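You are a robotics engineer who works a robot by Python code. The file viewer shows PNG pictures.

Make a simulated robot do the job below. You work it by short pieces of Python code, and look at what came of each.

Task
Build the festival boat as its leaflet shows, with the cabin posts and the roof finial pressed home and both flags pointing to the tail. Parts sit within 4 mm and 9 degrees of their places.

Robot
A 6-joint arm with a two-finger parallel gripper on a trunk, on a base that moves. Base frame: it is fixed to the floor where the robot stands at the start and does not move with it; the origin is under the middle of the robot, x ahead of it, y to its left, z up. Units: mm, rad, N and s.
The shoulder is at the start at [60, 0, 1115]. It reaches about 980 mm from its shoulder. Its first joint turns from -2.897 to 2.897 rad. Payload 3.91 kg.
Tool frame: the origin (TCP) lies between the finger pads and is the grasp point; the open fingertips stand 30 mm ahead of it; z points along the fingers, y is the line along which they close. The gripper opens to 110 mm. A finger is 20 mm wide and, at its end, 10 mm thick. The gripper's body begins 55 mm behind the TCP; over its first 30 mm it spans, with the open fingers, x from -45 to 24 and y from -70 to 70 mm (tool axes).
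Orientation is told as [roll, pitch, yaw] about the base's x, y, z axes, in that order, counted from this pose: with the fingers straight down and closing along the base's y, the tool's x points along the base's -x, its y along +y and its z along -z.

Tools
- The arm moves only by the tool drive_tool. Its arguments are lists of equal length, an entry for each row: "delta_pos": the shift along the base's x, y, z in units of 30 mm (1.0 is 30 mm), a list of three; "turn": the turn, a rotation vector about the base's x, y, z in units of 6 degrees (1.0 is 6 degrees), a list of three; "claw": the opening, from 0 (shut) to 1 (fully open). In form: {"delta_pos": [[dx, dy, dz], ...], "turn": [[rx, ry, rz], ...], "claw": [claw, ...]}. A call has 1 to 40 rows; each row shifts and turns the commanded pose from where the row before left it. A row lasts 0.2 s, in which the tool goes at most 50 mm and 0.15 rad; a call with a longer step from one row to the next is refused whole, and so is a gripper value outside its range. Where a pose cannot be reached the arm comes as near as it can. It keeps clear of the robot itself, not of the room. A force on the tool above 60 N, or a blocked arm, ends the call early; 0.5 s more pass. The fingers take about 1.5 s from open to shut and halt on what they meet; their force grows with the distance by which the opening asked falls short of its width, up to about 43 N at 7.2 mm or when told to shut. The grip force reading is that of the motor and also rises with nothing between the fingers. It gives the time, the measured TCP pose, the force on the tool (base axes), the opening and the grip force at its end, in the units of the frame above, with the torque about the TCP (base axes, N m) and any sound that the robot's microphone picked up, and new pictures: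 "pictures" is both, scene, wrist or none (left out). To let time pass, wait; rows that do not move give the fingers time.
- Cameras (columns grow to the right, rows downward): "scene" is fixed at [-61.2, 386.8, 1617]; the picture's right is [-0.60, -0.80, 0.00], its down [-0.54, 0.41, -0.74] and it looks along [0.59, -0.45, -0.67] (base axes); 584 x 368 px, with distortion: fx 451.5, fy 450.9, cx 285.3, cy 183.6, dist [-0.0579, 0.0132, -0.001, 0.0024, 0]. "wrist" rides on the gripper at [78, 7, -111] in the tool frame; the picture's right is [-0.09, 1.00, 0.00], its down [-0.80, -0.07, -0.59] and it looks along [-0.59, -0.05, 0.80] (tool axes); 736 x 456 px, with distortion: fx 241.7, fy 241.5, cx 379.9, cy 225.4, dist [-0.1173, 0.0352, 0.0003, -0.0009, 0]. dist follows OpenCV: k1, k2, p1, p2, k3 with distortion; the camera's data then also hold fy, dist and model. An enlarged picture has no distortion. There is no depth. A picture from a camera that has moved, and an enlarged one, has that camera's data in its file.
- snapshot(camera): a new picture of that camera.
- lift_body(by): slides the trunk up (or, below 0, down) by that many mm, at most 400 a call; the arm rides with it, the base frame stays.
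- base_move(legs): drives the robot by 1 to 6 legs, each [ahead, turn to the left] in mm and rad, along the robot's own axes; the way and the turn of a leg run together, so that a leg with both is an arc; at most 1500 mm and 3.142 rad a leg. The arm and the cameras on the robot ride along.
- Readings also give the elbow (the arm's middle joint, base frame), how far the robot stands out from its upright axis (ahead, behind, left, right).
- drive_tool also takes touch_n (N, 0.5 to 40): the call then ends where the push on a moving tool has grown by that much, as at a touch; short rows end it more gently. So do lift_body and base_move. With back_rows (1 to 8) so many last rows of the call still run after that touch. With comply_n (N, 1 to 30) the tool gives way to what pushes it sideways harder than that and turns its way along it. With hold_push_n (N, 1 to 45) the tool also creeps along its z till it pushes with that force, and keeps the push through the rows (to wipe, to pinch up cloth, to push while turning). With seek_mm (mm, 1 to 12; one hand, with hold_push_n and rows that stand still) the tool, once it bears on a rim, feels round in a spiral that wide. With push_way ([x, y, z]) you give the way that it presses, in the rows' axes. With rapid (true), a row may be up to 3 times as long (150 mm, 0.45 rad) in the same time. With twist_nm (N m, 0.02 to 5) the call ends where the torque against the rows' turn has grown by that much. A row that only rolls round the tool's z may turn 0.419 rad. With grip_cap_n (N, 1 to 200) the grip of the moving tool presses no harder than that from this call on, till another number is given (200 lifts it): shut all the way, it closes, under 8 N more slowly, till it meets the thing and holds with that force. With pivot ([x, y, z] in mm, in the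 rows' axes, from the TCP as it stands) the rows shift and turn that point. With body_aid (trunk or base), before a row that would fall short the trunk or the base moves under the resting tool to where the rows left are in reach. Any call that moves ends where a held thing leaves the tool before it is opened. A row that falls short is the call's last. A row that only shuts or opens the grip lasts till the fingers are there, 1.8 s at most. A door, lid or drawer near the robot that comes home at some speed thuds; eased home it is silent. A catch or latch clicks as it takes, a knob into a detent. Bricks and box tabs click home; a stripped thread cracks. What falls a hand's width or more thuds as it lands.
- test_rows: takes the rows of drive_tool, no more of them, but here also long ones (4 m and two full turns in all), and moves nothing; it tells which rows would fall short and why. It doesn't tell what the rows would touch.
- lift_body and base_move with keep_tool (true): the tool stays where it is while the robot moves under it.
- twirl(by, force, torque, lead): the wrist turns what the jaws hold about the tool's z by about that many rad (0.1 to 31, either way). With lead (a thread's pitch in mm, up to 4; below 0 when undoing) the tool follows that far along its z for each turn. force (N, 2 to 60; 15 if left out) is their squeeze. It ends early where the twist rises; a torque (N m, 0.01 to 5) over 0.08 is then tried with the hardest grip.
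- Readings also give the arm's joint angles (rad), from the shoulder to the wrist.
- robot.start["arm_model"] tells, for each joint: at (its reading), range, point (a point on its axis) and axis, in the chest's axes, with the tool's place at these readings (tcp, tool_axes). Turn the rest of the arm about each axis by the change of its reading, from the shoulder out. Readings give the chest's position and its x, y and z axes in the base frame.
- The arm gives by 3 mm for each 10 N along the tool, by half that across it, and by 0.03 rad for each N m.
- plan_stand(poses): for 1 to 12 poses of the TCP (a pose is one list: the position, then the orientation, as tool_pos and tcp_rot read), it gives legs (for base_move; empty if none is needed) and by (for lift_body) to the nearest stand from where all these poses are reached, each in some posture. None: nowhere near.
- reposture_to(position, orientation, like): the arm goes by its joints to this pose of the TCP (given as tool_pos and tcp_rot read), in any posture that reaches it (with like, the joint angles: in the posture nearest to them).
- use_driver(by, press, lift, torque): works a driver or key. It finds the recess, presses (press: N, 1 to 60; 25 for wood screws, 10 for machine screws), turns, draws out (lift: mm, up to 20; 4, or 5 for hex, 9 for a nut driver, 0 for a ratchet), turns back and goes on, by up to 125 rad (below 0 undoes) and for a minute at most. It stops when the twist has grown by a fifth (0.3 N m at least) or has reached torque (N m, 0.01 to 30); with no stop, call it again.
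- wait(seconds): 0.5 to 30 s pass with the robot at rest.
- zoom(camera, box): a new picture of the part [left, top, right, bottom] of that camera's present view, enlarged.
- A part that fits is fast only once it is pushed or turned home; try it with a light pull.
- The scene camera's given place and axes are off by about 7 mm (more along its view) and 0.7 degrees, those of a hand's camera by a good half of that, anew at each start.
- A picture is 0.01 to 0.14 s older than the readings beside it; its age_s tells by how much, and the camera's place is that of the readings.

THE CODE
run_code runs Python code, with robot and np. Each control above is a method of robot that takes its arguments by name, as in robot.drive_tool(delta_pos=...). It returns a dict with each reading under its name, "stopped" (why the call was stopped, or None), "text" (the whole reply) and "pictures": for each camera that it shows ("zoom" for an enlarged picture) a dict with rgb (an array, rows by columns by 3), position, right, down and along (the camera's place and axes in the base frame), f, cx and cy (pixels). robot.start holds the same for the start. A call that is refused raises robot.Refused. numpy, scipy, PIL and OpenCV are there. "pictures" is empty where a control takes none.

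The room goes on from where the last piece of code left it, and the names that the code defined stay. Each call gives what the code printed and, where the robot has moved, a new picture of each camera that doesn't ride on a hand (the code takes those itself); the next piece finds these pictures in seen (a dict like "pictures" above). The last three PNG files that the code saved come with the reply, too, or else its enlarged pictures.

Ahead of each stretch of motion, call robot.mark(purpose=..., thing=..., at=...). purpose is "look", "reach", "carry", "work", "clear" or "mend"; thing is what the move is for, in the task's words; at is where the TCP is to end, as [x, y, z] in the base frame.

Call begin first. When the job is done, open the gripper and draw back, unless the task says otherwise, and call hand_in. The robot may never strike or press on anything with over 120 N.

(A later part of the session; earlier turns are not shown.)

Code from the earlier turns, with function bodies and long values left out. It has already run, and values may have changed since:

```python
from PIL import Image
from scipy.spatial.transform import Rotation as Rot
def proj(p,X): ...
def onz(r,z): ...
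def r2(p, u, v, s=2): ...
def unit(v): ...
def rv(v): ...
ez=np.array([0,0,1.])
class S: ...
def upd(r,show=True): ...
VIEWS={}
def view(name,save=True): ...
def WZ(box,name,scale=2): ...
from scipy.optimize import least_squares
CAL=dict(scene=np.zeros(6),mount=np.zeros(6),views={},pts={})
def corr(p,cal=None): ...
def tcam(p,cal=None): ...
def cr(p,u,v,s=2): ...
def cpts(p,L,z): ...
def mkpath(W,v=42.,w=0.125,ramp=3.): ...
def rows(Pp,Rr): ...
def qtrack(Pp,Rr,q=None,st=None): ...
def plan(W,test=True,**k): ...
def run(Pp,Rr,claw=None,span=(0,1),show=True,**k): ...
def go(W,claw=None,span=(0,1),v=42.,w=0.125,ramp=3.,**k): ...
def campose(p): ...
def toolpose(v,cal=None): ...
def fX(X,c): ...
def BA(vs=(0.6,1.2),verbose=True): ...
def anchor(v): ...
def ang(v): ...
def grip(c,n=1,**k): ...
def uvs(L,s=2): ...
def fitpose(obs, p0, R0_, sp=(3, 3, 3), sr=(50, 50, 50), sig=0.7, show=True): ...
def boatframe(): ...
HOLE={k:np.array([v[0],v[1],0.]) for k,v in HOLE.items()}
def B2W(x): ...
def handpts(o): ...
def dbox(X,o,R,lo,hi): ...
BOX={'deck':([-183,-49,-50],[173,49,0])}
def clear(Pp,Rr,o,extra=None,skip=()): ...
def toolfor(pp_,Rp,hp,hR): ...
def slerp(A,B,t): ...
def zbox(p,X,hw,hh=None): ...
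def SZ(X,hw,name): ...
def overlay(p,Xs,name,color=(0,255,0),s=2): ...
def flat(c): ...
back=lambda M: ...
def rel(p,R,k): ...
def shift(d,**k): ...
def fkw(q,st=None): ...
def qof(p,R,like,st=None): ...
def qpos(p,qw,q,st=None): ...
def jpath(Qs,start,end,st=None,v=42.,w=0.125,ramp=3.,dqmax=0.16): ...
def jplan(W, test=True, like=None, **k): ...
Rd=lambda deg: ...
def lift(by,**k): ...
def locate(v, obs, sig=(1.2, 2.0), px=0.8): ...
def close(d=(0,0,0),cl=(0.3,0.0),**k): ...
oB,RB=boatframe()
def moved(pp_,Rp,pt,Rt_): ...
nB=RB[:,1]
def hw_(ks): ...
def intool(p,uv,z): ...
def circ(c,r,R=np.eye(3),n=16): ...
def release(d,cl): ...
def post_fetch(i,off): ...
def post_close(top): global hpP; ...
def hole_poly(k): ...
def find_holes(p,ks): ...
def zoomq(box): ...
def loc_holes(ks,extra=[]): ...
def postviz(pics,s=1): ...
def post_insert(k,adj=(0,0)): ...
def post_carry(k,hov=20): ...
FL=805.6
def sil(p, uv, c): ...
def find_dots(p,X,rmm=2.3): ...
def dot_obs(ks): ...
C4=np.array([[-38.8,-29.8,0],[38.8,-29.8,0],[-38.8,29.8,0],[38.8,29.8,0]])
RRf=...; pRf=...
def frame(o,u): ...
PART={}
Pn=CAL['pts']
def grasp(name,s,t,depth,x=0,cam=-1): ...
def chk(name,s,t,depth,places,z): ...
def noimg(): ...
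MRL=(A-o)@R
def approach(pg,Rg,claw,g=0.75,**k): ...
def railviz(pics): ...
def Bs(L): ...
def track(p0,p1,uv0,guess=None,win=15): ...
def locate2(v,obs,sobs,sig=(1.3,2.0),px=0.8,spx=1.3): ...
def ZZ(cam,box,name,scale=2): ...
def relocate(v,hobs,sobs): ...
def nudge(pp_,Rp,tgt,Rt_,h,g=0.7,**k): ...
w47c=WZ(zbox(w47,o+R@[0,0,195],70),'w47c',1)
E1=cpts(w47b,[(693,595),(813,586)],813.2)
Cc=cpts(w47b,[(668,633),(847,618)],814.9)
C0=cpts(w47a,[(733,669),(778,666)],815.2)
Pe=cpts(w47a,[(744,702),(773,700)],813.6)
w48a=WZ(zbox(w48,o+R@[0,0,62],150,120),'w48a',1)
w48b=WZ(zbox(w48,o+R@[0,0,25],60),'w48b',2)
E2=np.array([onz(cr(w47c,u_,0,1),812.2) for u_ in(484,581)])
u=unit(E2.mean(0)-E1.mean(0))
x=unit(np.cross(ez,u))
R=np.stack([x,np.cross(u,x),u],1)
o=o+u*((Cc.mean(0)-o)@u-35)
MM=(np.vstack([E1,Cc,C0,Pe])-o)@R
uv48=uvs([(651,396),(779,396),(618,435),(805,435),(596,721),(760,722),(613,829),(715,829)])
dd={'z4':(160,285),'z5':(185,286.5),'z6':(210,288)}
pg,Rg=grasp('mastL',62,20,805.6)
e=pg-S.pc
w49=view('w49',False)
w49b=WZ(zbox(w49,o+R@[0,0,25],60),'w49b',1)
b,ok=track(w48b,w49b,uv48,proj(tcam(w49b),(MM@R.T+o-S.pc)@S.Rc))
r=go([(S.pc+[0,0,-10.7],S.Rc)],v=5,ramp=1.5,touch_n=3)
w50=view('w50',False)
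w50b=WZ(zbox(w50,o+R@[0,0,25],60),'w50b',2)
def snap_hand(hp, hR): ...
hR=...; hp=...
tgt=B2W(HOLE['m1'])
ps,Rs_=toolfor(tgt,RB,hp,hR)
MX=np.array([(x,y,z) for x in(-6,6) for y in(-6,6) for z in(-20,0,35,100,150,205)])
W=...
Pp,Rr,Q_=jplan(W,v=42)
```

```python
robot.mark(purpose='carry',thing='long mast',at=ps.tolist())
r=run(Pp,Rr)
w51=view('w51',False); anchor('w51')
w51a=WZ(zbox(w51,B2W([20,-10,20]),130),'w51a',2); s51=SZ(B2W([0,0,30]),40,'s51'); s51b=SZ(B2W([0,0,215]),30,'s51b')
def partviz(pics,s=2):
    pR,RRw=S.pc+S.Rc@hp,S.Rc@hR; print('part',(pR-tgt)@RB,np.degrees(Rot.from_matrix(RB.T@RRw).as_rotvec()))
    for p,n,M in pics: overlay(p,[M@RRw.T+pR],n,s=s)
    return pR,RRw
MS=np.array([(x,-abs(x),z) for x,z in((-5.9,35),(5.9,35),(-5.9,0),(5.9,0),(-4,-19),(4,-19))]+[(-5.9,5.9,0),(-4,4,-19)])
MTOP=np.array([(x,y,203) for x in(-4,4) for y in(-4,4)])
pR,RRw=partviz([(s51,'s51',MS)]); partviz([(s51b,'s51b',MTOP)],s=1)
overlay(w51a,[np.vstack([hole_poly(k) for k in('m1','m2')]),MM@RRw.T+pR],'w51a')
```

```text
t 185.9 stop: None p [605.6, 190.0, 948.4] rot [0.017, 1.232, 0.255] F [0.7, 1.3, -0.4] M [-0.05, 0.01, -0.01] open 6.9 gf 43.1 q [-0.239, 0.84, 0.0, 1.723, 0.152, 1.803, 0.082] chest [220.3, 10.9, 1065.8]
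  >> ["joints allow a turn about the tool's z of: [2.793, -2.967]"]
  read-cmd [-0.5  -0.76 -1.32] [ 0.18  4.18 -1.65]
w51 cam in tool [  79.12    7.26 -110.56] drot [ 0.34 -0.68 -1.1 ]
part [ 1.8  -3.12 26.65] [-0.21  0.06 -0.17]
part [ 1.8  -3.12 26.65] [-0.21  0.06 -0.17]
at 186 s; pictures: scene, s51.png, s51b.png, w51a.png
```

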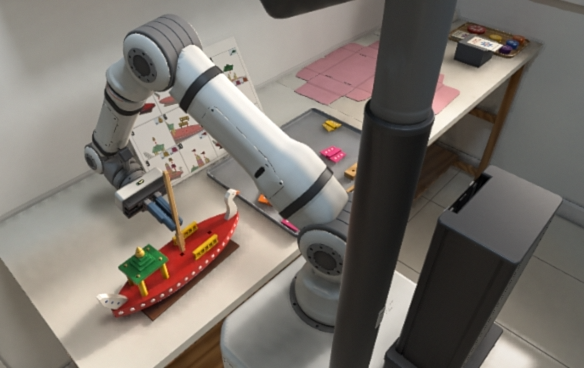

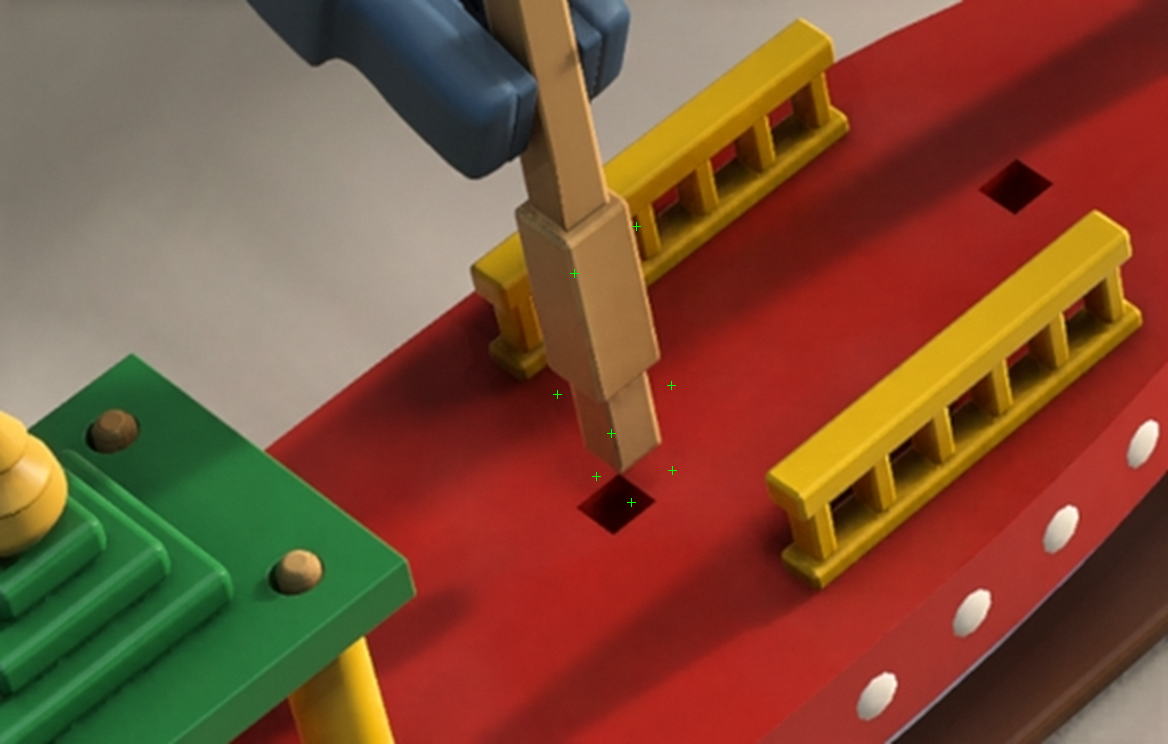

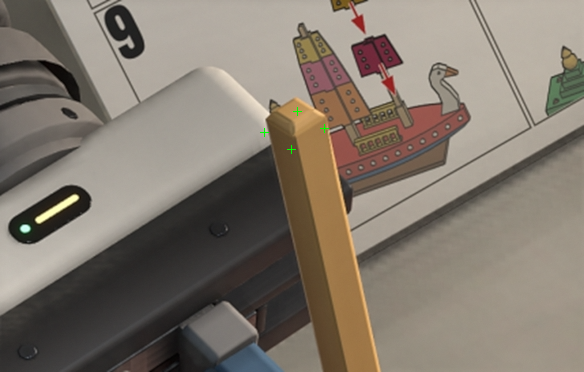

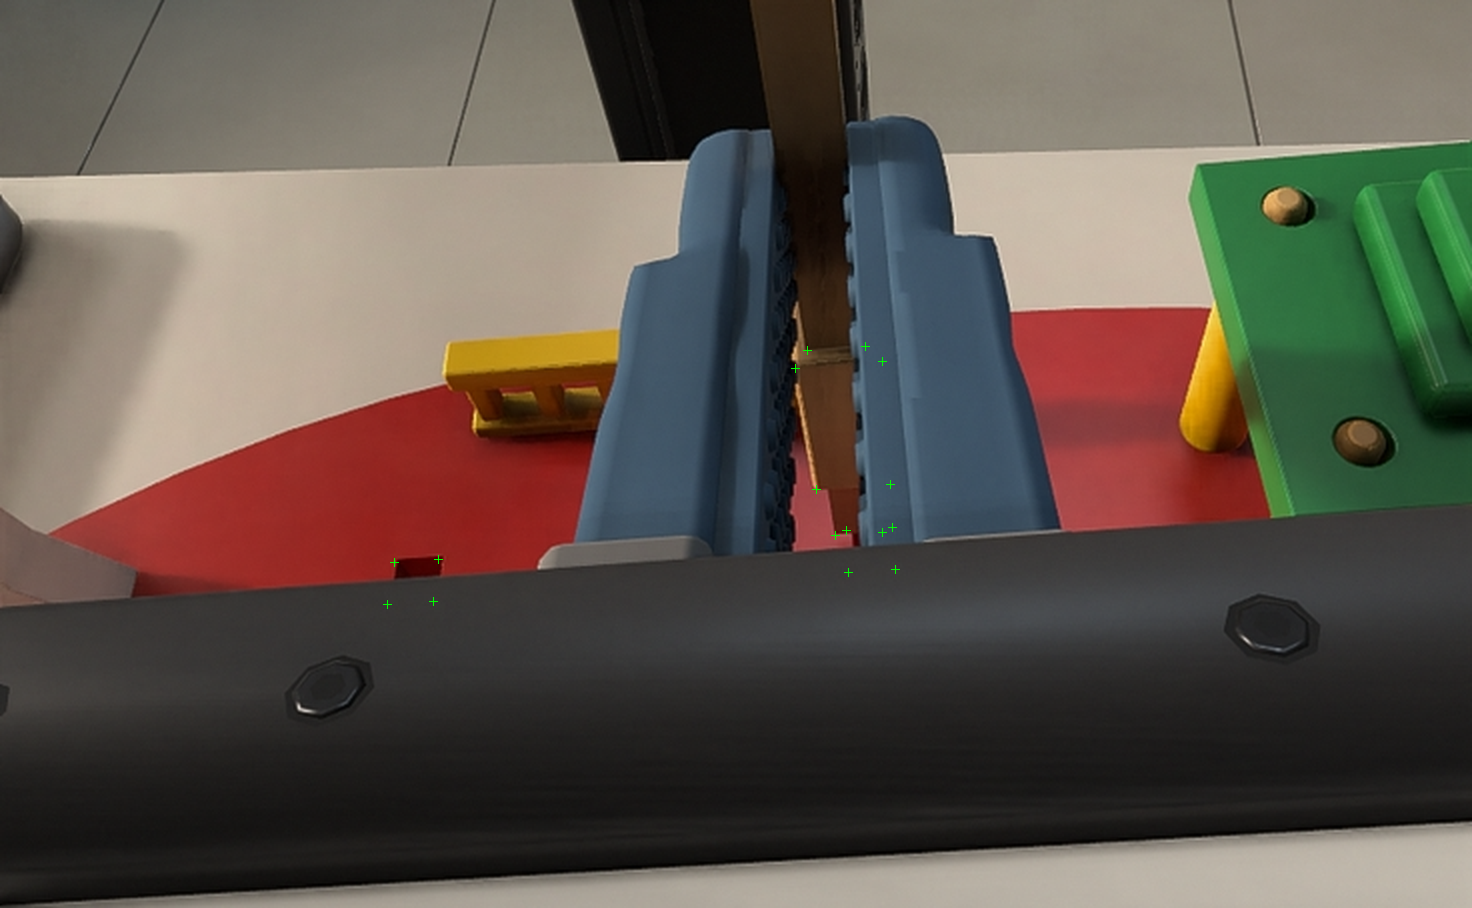

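```python
RN=B2W([41,-33,0])
X=np.vstack([Bs([(87.15,-4.15,0),(78.85,-4.15,0)]),[pRf+RRf@C4[1]],Bs([(-63,-20,62.8),(-63,20,62.8)]),MRL[[0,4]]@RB.T+RN])
hobs=(w51a,X,uvs([(395,560),(441,557),(1197,164),(1287,205),(1360,436),(444,374),(477,437)]))
locate2('w51',[hobs],[])
MS=np.array([(-5.8,-5.8,35),(5.8,-5.8,35),(-5.8,5.8,35),(-5.8,-5.8,0.3),(5.8,-5.8,0.3),(-5.8,5.8,0.3),(-3.9,-3.9,-19),(3.9,-3.9,-19),(-3.9,3.9,-19)])
us=uvs([(568,244),(627,198),(516,209),(603,403),(661,357),(548,366),(622,473),(662,441),(586,447)])
ow=(corr(w51a),MM[[0,2,4,6]],uvs([(807,350),(796,368),(816,489),(835,535)]))
pM,RM=fitpose([ow,(corr(s51),MS,us)],S.pc+S.Rc@hp,S.Rc@hR,sp=(1,4,4),sr=(8,4,8))
print('part',(pM-tgt)@RB,np.degrees(Rot.from_matrix(RB.T@RM).as_rotvec()),'peg tip',(pM+RM@[0,0,-20.5]-tgt)@RB)
for L_ in (203,205,207,209): print(L_,(proj(corr(s51b),np.array([(-3.9,-3.9,L_),(3.9,-3.9,L_),(-3.9,3.9,L_)])@RM.T+pM)).round(0).tolist())
print('in hand was',hp,'now',S.Rc.T@(pM-S.pc)); noimg()
```

```text
w51 corr [-0.56 -0.14  1.18  1.32  0.43  4.52] n 7 rms 2.25 max 5.4 true-read [-1.28 -0.68 -0.07]
fit d [ 0.16  2.77  4.7   2.41 -1.64 16.93] sd [0.07 0.08 0.11 2.82 2.16 6.09] res px [-2.4 -3.3 -3.6 -2.5 -2.   1.6 -2.   2.5 -2.2  0.9 -0.7 -0.4 -4.9 -1.1 -0.9  0.6 -0.1 -0.8  0.5  0.6  0.4  1.8 -0.7  2.   0.7  2.9]
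part [ 2.64 -0.92 30.37] [-0.    0.09  1.04] peg tip [ 2.6  -0.92  9.87]
203 [[287.0, 128.0], [319.0, 107.0], [260.0, 111.0]]
205 [[285.0, 120.0], [317.0, 99.0], [258.0, 103.0]]
207 [[283.0, 112.0], [315.0, 91.0], [256.0, 95.0]]
209 [[282.0, 103.0], [313.0, 83.0], [254.0, 87.0]]
in hand was [-58.81   0.02  50.91] now [-55.32  -0.12  46.73]
at 186 s; pictures: n.png
```

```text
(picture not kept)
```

```python
print(((proj(corr(w51a),X)+.5)*2-.5-[(395,560),(441,557),(1197,164),(1287,205),(1360,436),(444,374),(477,437)]).round(1).tolist())
FT=np.array([(x,y,30) for x in(10,-10) for y in(-4.6,4.6)])
s51c=SZ(B2W([0,0,75]),30,'s51c'); overlay(s51c,[FT@S.Rc.T+S.pc,MS@RM.T+pM],'s51c')
w51c=WZ(zbox(w51,B2W([0,-10,40]),60),'w51c',1); overlay(w51c,[FT@S.Rc.T+S.pc,hole_poly('m1'),np.vstack([MS,MS*[1,-1,1]])@RM.T+pM],'w51c',s=2)
```

```text
[[-0.2, -0.0], [-1.5, 0.0], [-8.6, 5.6], [-0.8, -7.4], [1.3, -1.2], [2.7, 2.8], [0.3, -0.3]]
at 186 s; pictures: s51c.png, w51c.png
```

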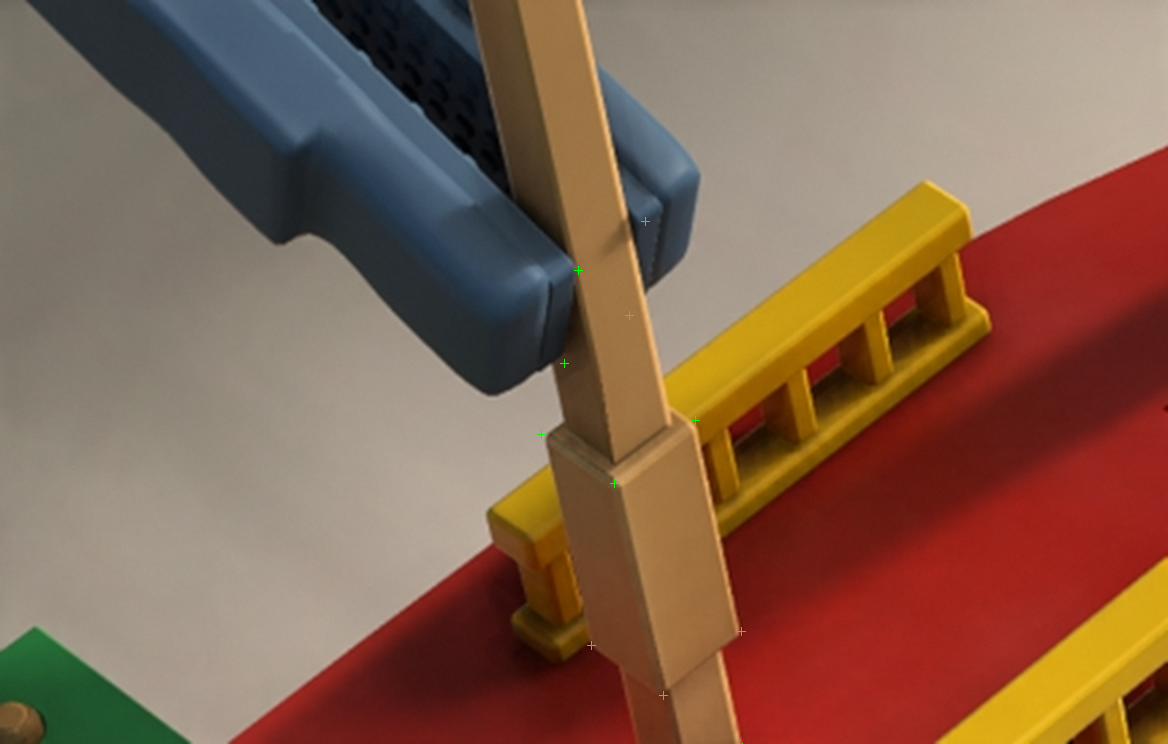

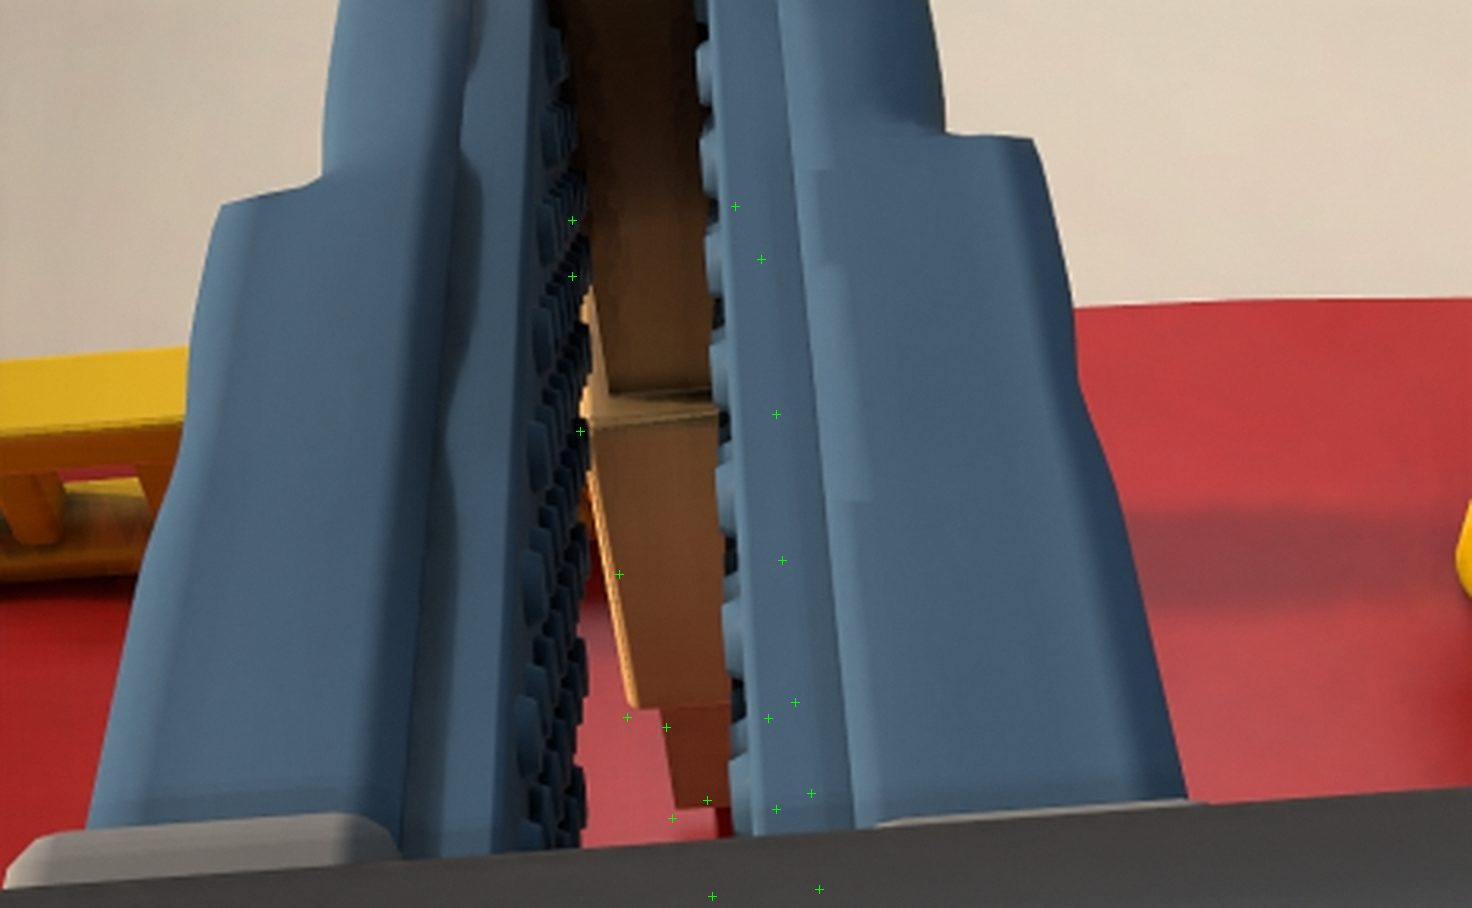

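```python
def joint(v,hobs,tobs,pw,ps_,hp,hR,sp=(0.4,3,4),sr=(25,6,6),extra=None,sig=(1.3,2.0)):
    # hobs: world points in wrist pictures; tobs: tool points in scene pictures; pw / ps_: part points in wrist / scene pictures
    def un(x): return hp+hR@x[6:9],hR@rv(x[9:12]*1e-3)
    def res(x):
        CAL['views'][v]=x[:6]; tp,tR=toolpose(v); a,A=un(x); out=[]
        out+=[((proj(corr(p),X)-uv)/0.9).ravel() for p,X,uv in hobs]
        out+=[((proj(corr(p),X@tR.T+tp)-uv)/1.5).ravel() for p,X,uv in tobs]
        out+=[((proj(tcam(p),X@A.T+a)-uv)/1.2).ravel() for p,X,uv in pw]
        out+=[((proj(corr(p),((X+([0,0,x[12]] if X[:,2].min()>120 else 0))@A.T+a)@tR.T+tp)-uv)/1.3).ravel() for p,X,uv in ps_]
        return np.concatenate(out+[x[:6]/np.repeat(sig,3),x[6:9]/sp,x[9:12]/sr,x[12:]/5])
    s=least_squares(res,np.zeros(13)); s=least_squares(res,s.x,loss='soft_l1',f_scale=1.5); res(s.x); anchor(v)
    print('view',s.x[:6],'hand',s.x[6:],'rms %.2f'%np.sqrt(np.mean(s.fun[:-13]**2)),np.round(s.fun[:-13],1)); return un(s.x)
hp0,hR0=hp.copy(),hR.copy()
keep=[0,1,4,5,6]; hobs=(w51a,X[keep],hobs[2][keep])
ho2=(w51c,Bs([(4.15,-4.15,0)]),uvs([(714,803)]))
tob=(s51c,FT[[0]]*[1,np.sign((S.Rc.T@-RB[:,0])[1])*-1,1],uvs([(577,268)]))
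pw=(w51c,np.array([(3.9,3.9,35.3),(5.7,5.7,35),(5.7,5.7,0.3),(3.9,3.9,-19)]),uvs([(609,392),(592,428),(634,708),(676,809)]))
p1=(s51,MS,us); p2=(s51c,MS[:6],uvs([(620,485),(699,428),(547,436),(663,690),(741,632),(592,645)])); p3=(s51b,np.array([(-3.9,-3.9,202),(3.9,-3.9,202),(-3.9,3.9,202)]),uvs([(294,138),(326,117),(267,119)],1))
hp,hR=joint('w51',[hobs,ho2],[tob],[pw],[p1,p2,p3],hp0,hR0)
pR,RRw=partviz([]); print('peg tip',(pR+RRw@[0,0,-20.5]-tgt)@RB); noimg()
```

```text
view [-0.88 -0.52  0.8   2.43 -0.1   2.88] hand [-0.12  2.29  4.54  5.73  0.83  4.23 -1.09] rms 1.11 [ 1.   0.5  0.2  0.5  1.  -0.4  2.4  2.3  1.   0.4 -2.4 -1.   0.6 -0.5  1.4 -0.1 -3.5 -2.6 -1.   0.5 -0.   1.7 -0.3  0.6  0.5  0.3 -1.1 -0.5 -0.3  0.4  0.4
  0.1  0.6  0.1  0.1  0.8 -0.1  1.1  0.4  1.  -1.5 -0.4 -0.4 -2.5 -1.1 -1.   0.1  2.1  0.6  0.4  0.2 -0.1 -0.  -0.7 -0.1 -0.3  0.1  1.1]
part [ 2.55 -1.29 30.63] [0.26 0.2  0.22]
peg tip [ 2.48 -1.2  10.13]
at 186 s; pictures: n.png
```

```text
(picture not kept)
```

```python
r=go([nudge(pR,RRw,tgt,RB,22.8,0.75)],v=4,ramp=1.5,touch_n=4)
sob=(s51,MS@hR.T+hp,us)
H,So=relocate('w52',[hobs],[sob]); pR,RRw=partviz([]); print('peg tip',(pR+RRw@[0,0,-20.5]-tgt)@RB)
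s52=SZ(B2W([0,0,8]),20,'s52'); overlay(s52,[hole_poly('m1'),MS@RRw.T+pR],'s52',s=1)
w52c=WZ(zbox(w52:=VIEWS['w52']['p'],B2W([0,0,10]),40),'w52c',1); overlay(w52c,[hole_poly('m1')],'w52c',s=1)
```

```text
t 187.2 stop: None p [606.8, 191.7, 940.1] rot [-0.001, 1.235, 0.238] F [0.3, -0.1, -0.1] M [-0.02, 0.05, -0.04] open 6.9 gf 43.1 q [-0.243, 0.862, 0.0, 1.709, 0.155, 1.799, 0.089] chest [220.3, 10.9, 1065.8]
  >> ["joints allow a turn about the tool's z of: [2.793, -2.967]"]
  read-cmd [ 1.74  0.32 -0.77] [-5.27  1.14  1.6 ]
w52 cam in tool [  77.65    7.28 -110.75] drot [-0.8  -2.06 -0.89]
w52 corr [-0.16 -0.95 -0.17  0.92 -0.5   2.82] n 7 rms 0.67 max 1.3 true-read [-0.9   0.33  0.23]
part [ 0.37  0.5  22.32] [-0.06 -0.04  0.16]
peg tip [0.38 0.48 1.82]
at 187 s; pictures: scene, s52.png, w52c.png
```

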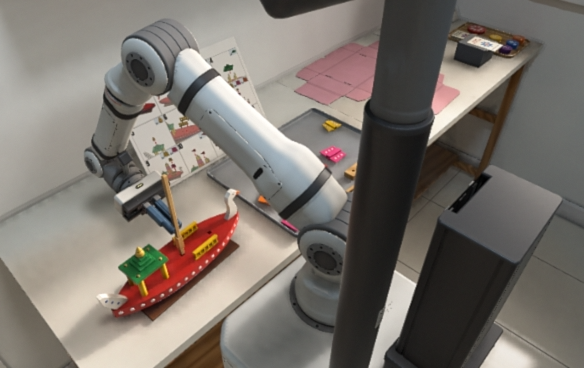

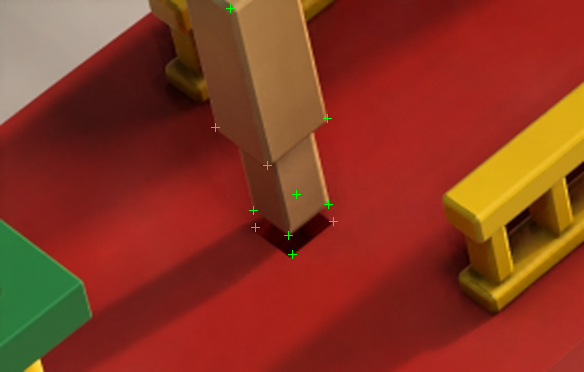

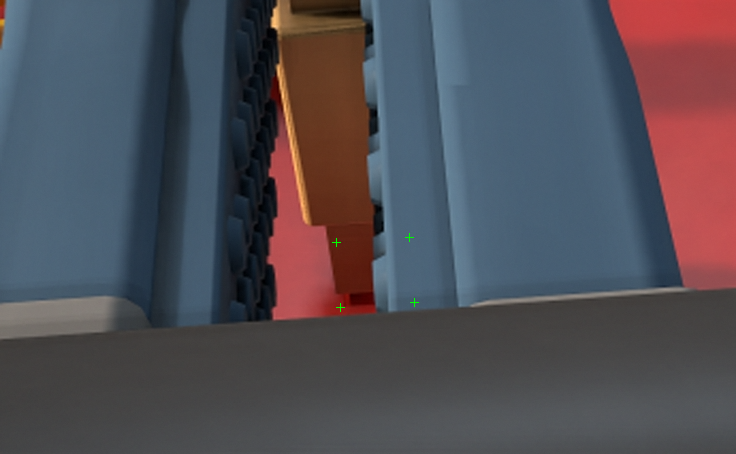

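```python
d1=RB@[-0.3,-0.3,0]; z0=S.p[2]
r=go([(S.pc+d1+[0,0,-1.5],S.Rc),(S.pc+d1+[0,0,-23.3],S.Rc)],v=4,ramp=3,touch_n=7); print('sank',z0-S.p[2])
s53=SZ(B2W([0,0,18]),30,'s53'); overlay(s53,[MS[:6]@RB.T+tgt],'s53',s=1)
```

```text
t 189.2 stop: None p [606.3, 193.7, 917.0] rot [-0.003, 1.238, 0.237] F [0.8, -0.7, 5.7] M [-0.08, -0.06, -0.03] open 6.9 gf 43.0 q [-0.244, 0.906, 0.0, 1.698, 0.155, 1.768, 0.084] chest [220.2, 10.9, 1065.9]
  >> ["joints allow a turn about the tool's z of: [2.793, -2.967]"]
  read-cmd [ 0.76  1.45 -0.03] [-4.49  2.19  0.72]
sank 23.100000000000023
at 189 s; pictures: scene, s53.png
```

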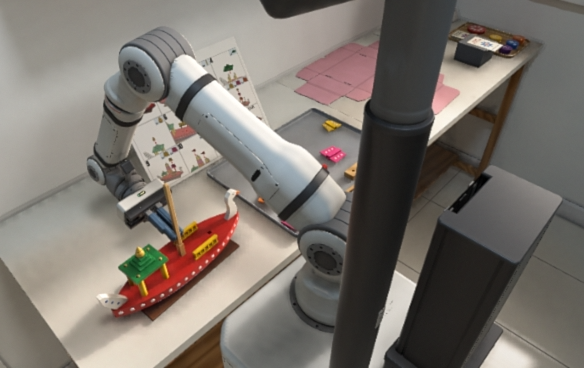

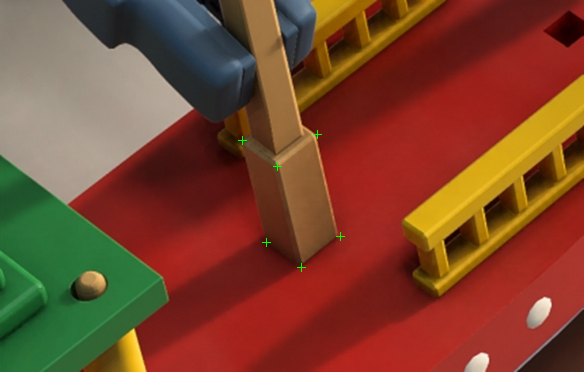

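```python
BOX['mastL']=([-6,-6,0],[6,6,205])
o,R=PART['mastS']
pg,Rg=grasp('mastS',58,20,FL+9.6); inw=unit(np.cross(ez,R[:,2])); inw=inw*np.sign(inw[0]); pre=pg+3*inw+[0,0,12]
robot.mark(purpose='clear',thing='long mast',at=(S.pc+28*nB+[0,0,15]).tolist())
release([0,0,1],0.2)
bk=S.pc+28*nB+[0,0,12]
W=[(bk,S.Rc),(np.array([690,90,985.]),0.15),(np.array([640,-140,975.]),0.65),(pre+[0,0,45],Rg),(pre,Rg)]
Pp,Rr,Q_=jplan(W,v=46,like=(3,np.array([1,.5,0,2.2,0.3,.7,-2.9]))); clear(Pp[2:],Rr[2:],22)
robot.mark(purpose='reach',thing='short mast',at=pg.tolist())
r=run(Pp,Rr,claw=0.0,span=(0.3,0.7),grip_cap_n=10)
w54=view('w54',False); anchor('w54')
w54a=WZ(zbox(w54,o+R@[0,0,60],170,130),'w54a',2)
s54=SZ(B2W([0,0,195]),24,'s54')
```

```text
t 190.1 stop: None p [605.7, 194.2, 918.4] rot [-0.007, 1.238, 0.233] F [0.6, 0.3, -0.8] M [0.0, 0.02, -0.01] open 21.6 gf 0.0 q [-0.246, 0.906, 0.0, 1.7, 0.155, 1.768, 0.086] chest [220.3, 10.9, 1065.8]
rows 26 min margin 0.16 min|q6| 0.75 end q [ 1.07  0.61  0.    2.1   0.24  0.75 -2.84]
every row is in reach
close: {('finger', 'mastL'): (16.7, 0), ('finger', 'table'): (21.2, 24)}
t 195.7 stop: None p [543.4, -265.4, 858.7] rot [-0.004, -0.348, 1.722] F [0.2, 0.7, 0.0] M [0.03, -0.04, -0.01] open 0.0 gf 33.5 q [1.07, 0.613, 0.0, 2.101, 0.248, 0.749, -2.843] chest [220.1, 10.7, 1065.8]
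  >> ["joints allow a turn about the tool's z of: [5.76, -0.175]"]
  read-cmd [ 0.83  1.15 -0.11] [-0.49 -3.88 -0.19]
w54 cam in tool [  77.28    7.74 -112.  ] drot [-2.56 -1.92 -4.34]
at 196 s; pictures: scene, w54a.png, s54.png
```

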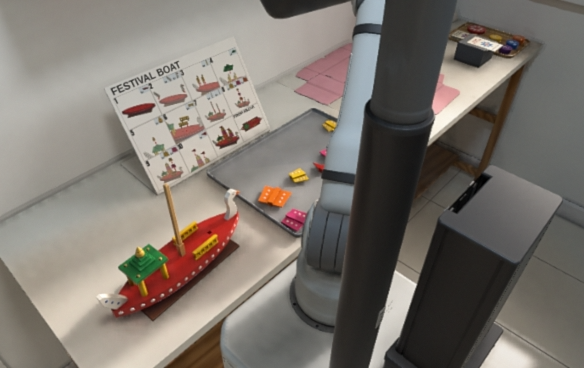

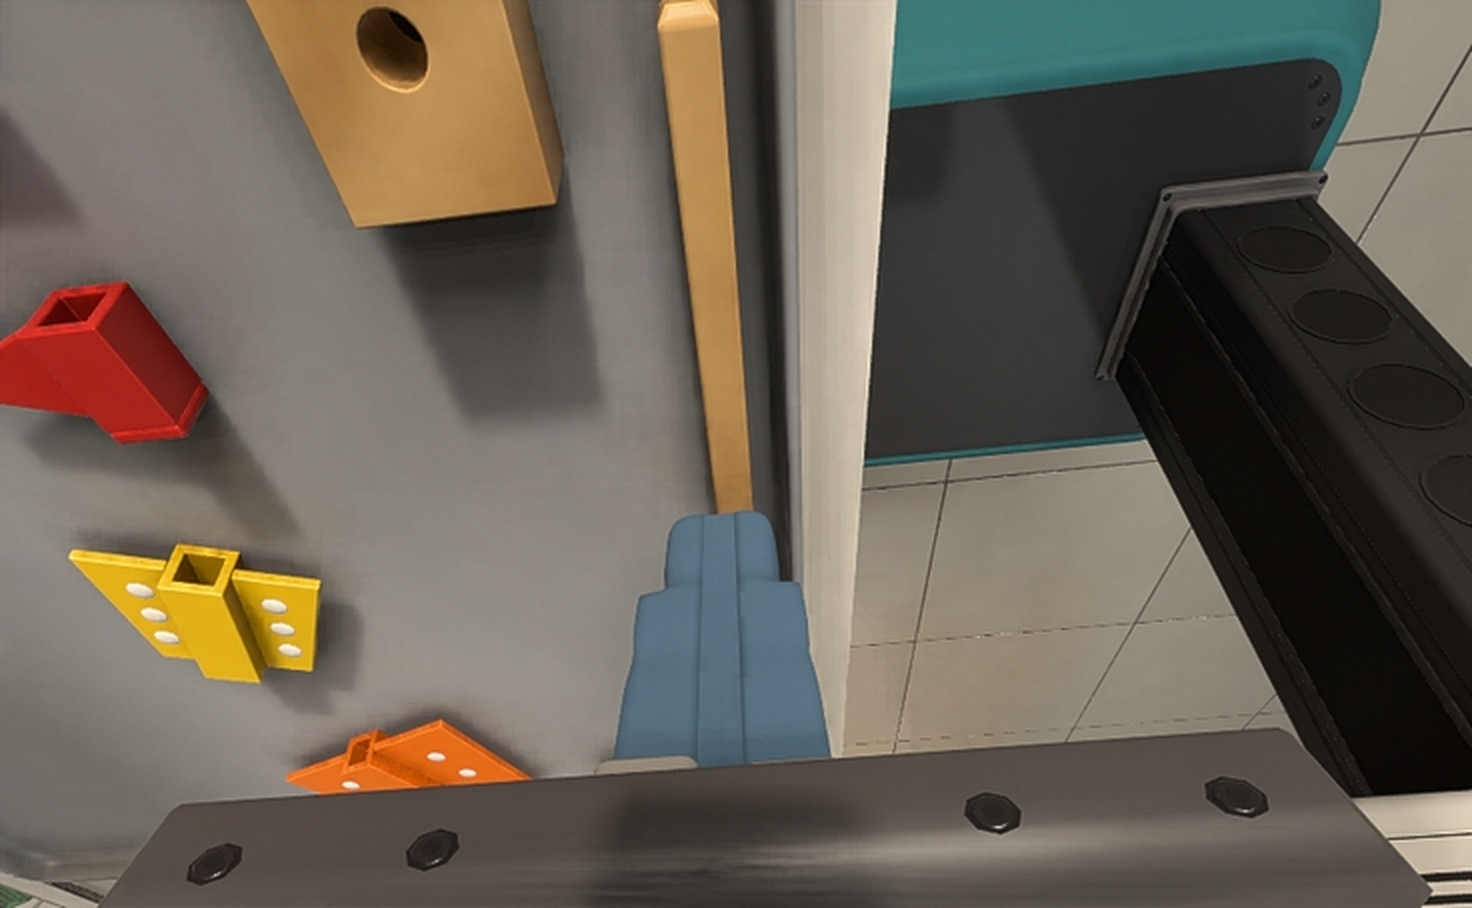

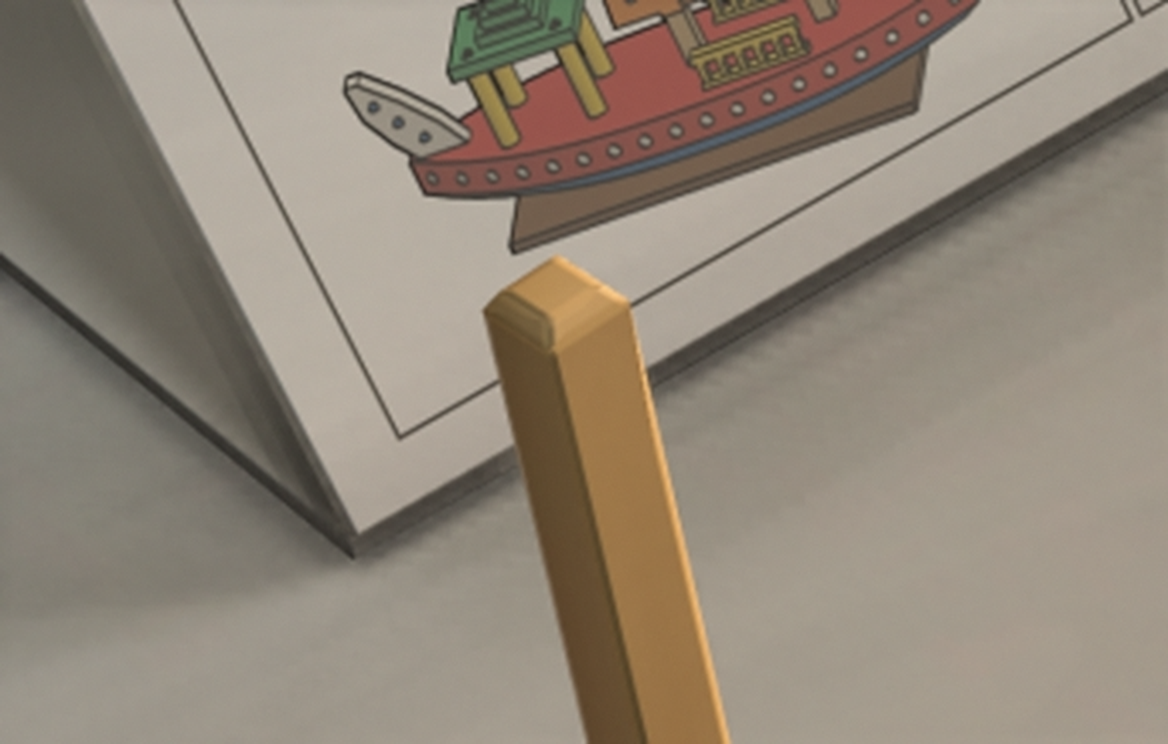

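```python
w=robot.snapshot(camera='wrist')['pictures']['wrist']
Image.fromarray(w['rgb']).resize((1472,912),Image.LANCZOS).save('a.png')
s=robot.snapshot(camera='scene')['pictures']['scene']
Image.fromarray(s['rgb']).resize((1168,736),Image.LANCZOS).save('b.png')
print(PART.keys(), MM, MS)
```

```text
dict_keys(['rail1', 'rail2', 'orange', 'pink1', 'pink2', 'yel1', 'yel2', 'mastL', 'mastS', 'flag1', 'flag2']) [[  4.     3.9   36.63]
 [ -4.     3.9   36.61]
 [  5.87   5.59  34.93]
 [ -6.11   5.59  35.07]
 [  5.75   5.61   0.65]
 [ -6.02   5.61   0.55]
 [  4.02   3.85 -19.  ]
 [ -4.16   3.85 -19.02]] [[ -5.8  -5.8  35. ]
 [  5.8  -5.8  35. ]
 [ -5.8   5.8  35. ]
 [ -5.8  -5.8   0.3]
 [  5.8  -5.8   0.3]
 [ -5.8   5.8   0.3]
 [ -3.9  -3.9 -19. ]
 [  3.9  -3.9 -19. ]
 [ -3.9   3.9 -19. ]]
at 196 s; pictures: a.png, b.png
```

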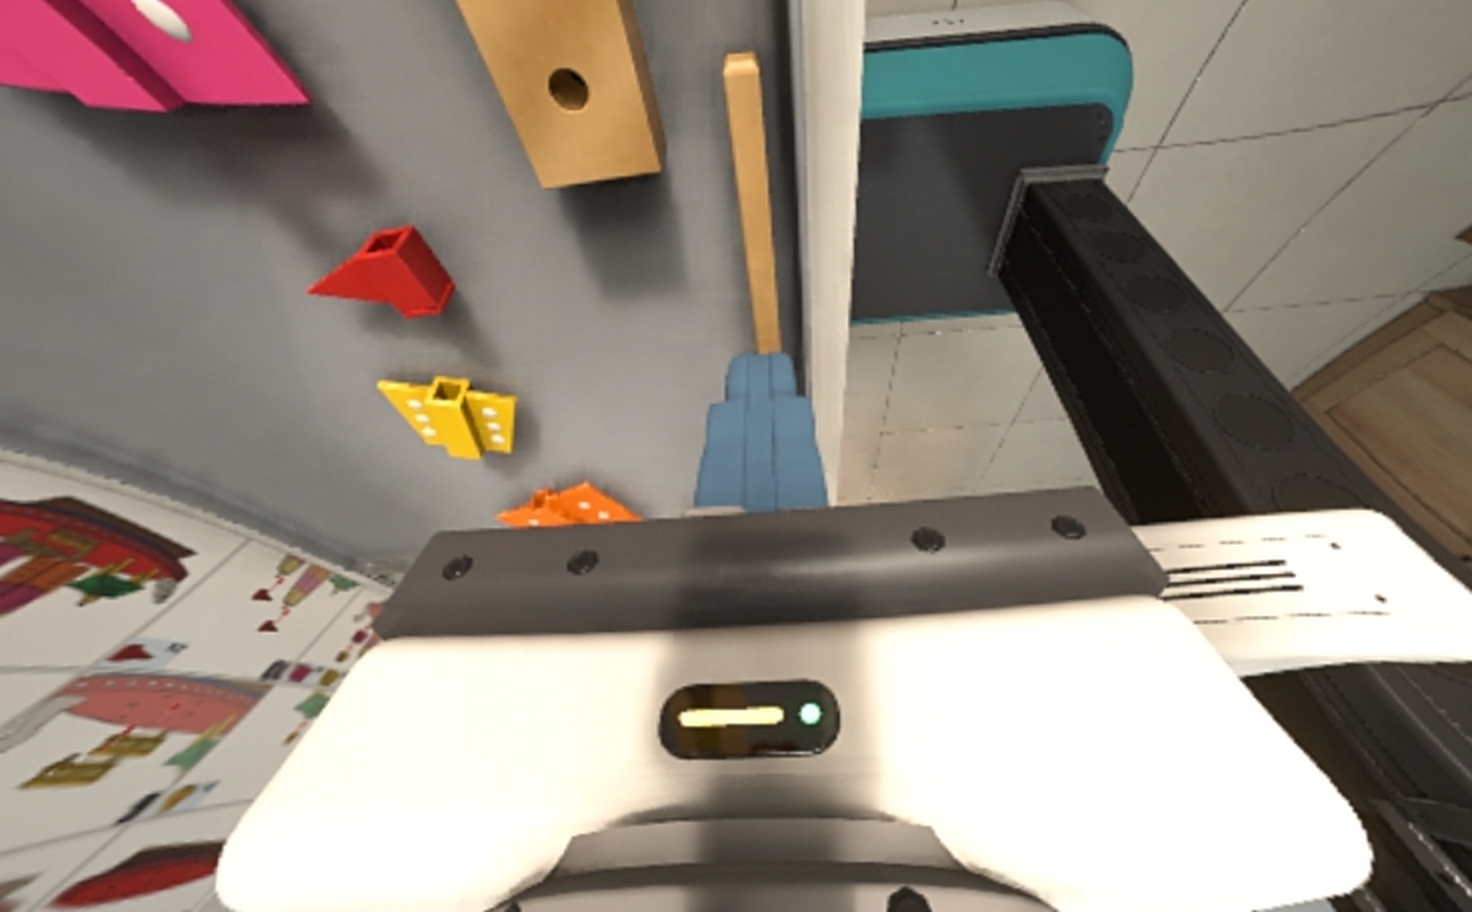

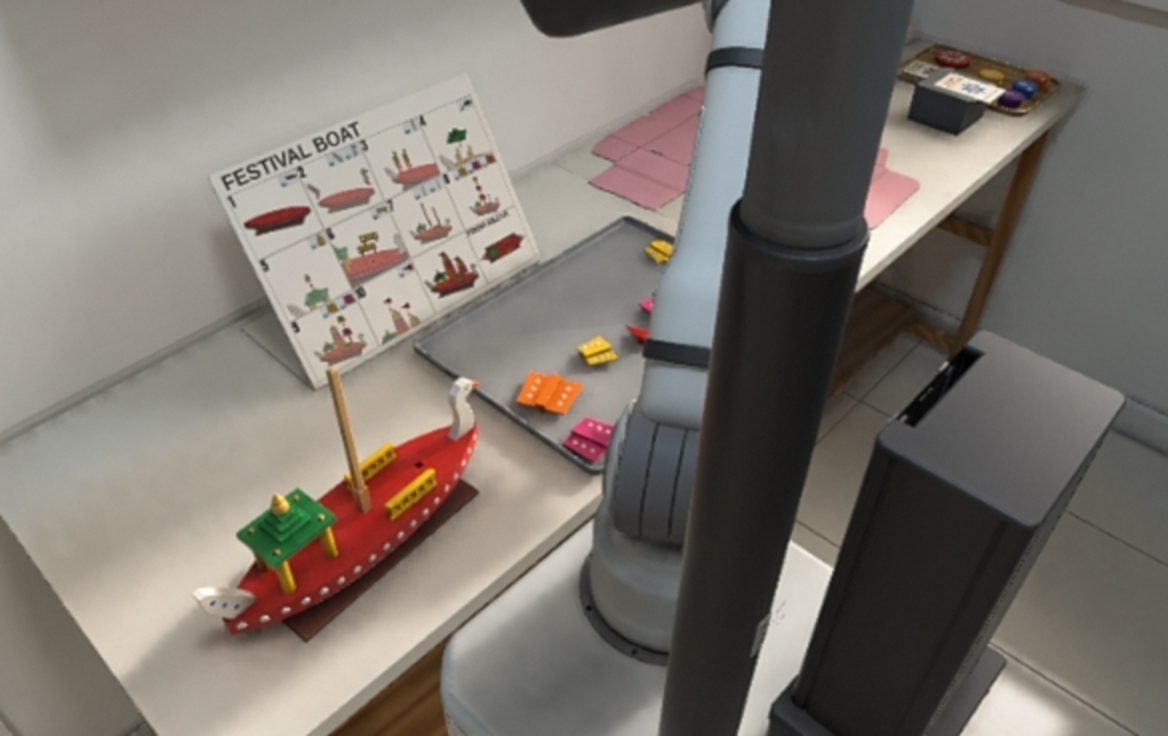

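```python
print(pg-S.pc, Rot.from_matrix(Rg@S.Rc.T).as_rotvec())
robot.mark(purpose='reach',thing='short mast',at=[float(x) for x in S.pc+[0,0,-13]])
dz=[3,3.5,2.5,1.5,1,1,1,1,1,1]
r=robot.drive_tool(delta_pos=[[0,0,-d/30] for d in dz],turn=[[0,0,0]]*len(dz),claw=[0.]*len(dz),touch_n=2.5,grip_cap_n=200); upd(r); print(r['text'][:600])
p_before=S.pc.copy()
```

```text
[ -2.74  -1.6  -12.79] [ 0. -0.  0.]
t 198.2 stop: stopped in row 10: the force on the tool changed by as much as was asked; the commanded pose now lies on the row's line, as far along as the tool got p [542.8, -266.6, 845.5] rot [-0.004, -0.348, 1.72] F [-0.1, 0.1, 0.5] M [0.02, 0.02, 0.03] open 0.0 gf 33.4 q [1.068, 0.644, 0.0, 2.098, 0.257, 0.721, -2.852] chest [220.1, 10.8, 1065.8]
time_s: 198.2
tool_pos: [542.8, -266.6, 845.5]
tcp_rot: [-0.004, -0.348, 1.72]
force: [-0.1, 0.1, 0.5]
moment: [0.02, 0.02, 0.03]
opening: 0.0
gripper_force: 33.4
joint angles: [1.068, 0.644, 0.0, 2.098, 0.257, 0.721, -2.852]
elbow: [447.1, -193.1, 1365.5]
joints allow a turn about the tool's z of: [5.76, -0.175]
trunk travel left (down, up): [-492.0, 118.0]
robot x, y, heading: [218.1, 12.7, 0.162]
stands out: [333.0, 260.0, 263.0, 464.0]
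chest position: [220.1, 10.8, 1065.8]
chest axes: [[0.9879, 0.1551, 0.0], [-0.1551, 0.9879, 0.0], [0.0, 0.0, 1.0]]
stopped in row 10: the force on the tool
at 198 s; pictures: scene
```

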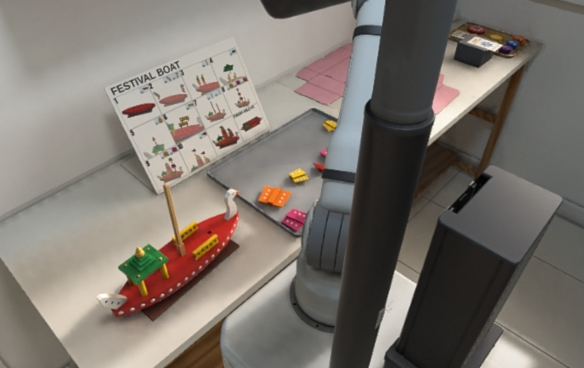

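```python
robot.mark(purpose='work',thing='short mast',at=[float(x) for x in S.p+13*inw])
dd=[1.5,2.5,3,3,2,1]
r=robot.drive_tool(delta_pos=[(inw*d/30).tolist() for d in dd],turn=[[0,0,0]]*len(dd),claw=[0.]*len(dd),hold_push_n=4,push_way=[0,0,-1]); upd(r); print(r['text'][-400:])
S.pc=S.p.copy();S.Rc=S.R.copy()
w=view('w55',False); w55a=WZ(w54a['box'],'w55a',2)
```

```text
t 199.6 stop: None p [555.4, -263.8, 846.0] rot [-0.002, -0.348, 1.72] F [-1.1, -0.5, 3.8] M [-0.03, 0.01, 0.02] open 0.0 gf 33.3 q [1.045, 0.654, 0.0, 2.075, 0.262, 0.733, -2.833] chest [220.0, 10.9, 1065.8]
les: [1.045, 0.654, 0.0, 2.075, 0.262, 0.733, -2.833]
elbow: [450.9, -192.4, 1360.2]
joints allow a turn about the tool's z of: [5.76, -0.175]
trunk travel left (down, up): [-492.0, 118.0]
robot x, y, heading: [218.1, 12.7, 0.162]
stands out: [346.0, 260.0, 263.0, 465.0]
chest position: [220.0, 10.9, 1065.8]
chest axes: [[0.9879, 0.1551, 0.0001], [-0.1551, 0.9879, -0.0001], [-0.0001, 0.0001, 1.0]]
w55 cam in tool [  79.49    6.19 -111.08] drot [-1.07 -3.17 -1.85]
at 200 s; pictures: scene, w55a.png
```

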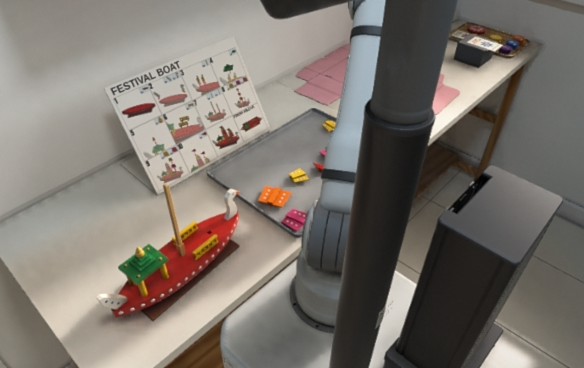

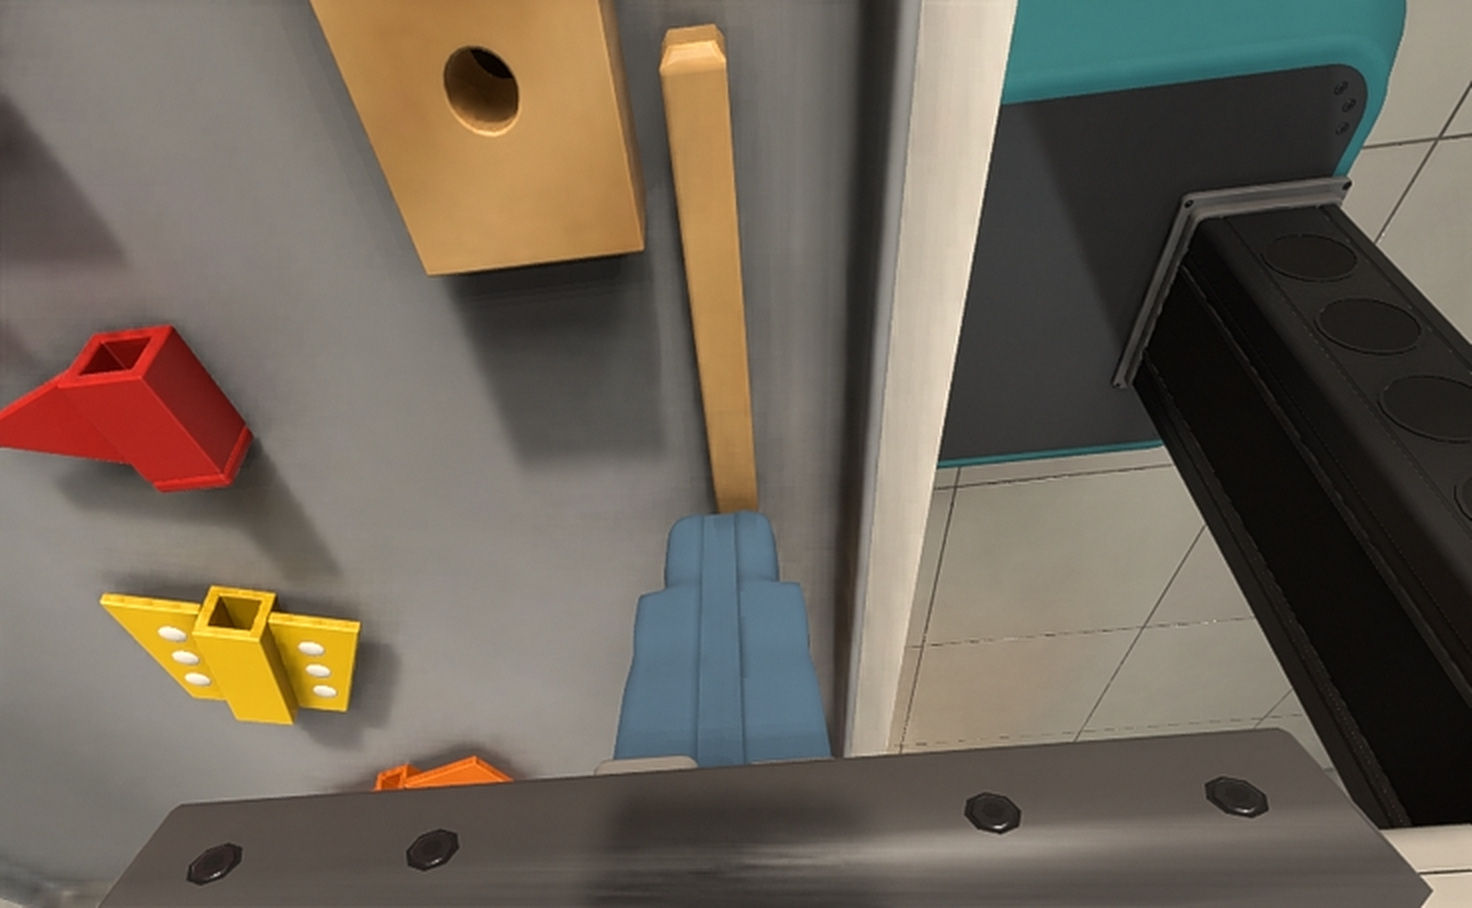

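```python
tc=tcam(w55a)
def tray_pt(u,v,z,tc=tc,s=2):
    o_,d_=r2(tc,u,v,s); return onz((S.pc+S.Rc@o_,S.Rc@d_),z)
zc=S.pc[2]-30*np.cos(np.radians(20))-10*np.sin(np.radians(20)); print('contact z',zc)
A=[tray_pt(661,73,zc-1.3),tray_pt(727,67,zc-1.3),tray_pt(717,513,zc-0.2),tray_pt(757,511,zc-0.2)]
print(np.array(A),np.linalg.norm(A[0]-A[1]),np.linalg.norm(A[2]-A[3]))
a=(A[0]+A[1])/2;b=(A[2]+A[3])/2; u=unit(a-b); print('u',ang(u),'in tool',S.Rc.T@(a-S.pc),S.Rc.T@(b-S.pc))
print('lip',tray_pt(850,450,FL+13),tray_pt(880,450,FL+13),tray_pt(832,450,FL))
print(PART['mastS'],PART['mastL'])
```

```text
contact z 814.3890199431661
[[ 566.54 -335.31  813.09]
 [ 558.62 -336.31  813.09]
 [ 555.62 -263.22  814.19]
 [ 547.72 -264.01  814.19]] 7.9754750770270455 7.945898248243881
u -81.40712646998095 in tool [79.16  3.62  6.28] [10.15  3.72 30.15]
lip [ 533.57 -283.59  818.6 ] [ 528.26 -283.78  818.6 ] [ 533.25 -272.48  805.6 ]
(array([ 529.4, -199.5,  810.6]), array([[ 0.99,  0.  ,  0.15],
       [ 0.15,  0.  , -0.99],
       [-0.  ,  1.  ,  0.  ]])) (array([ 882.24, -446.86,  809.6 ]), array([[-0.99, -0.  , -0.16],
       [-0.16,  0.01,  0.99],
       [ 0.  ,  1.  , -0.01]]))
at 200 s; pictures: none, as the robot has not moved
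```

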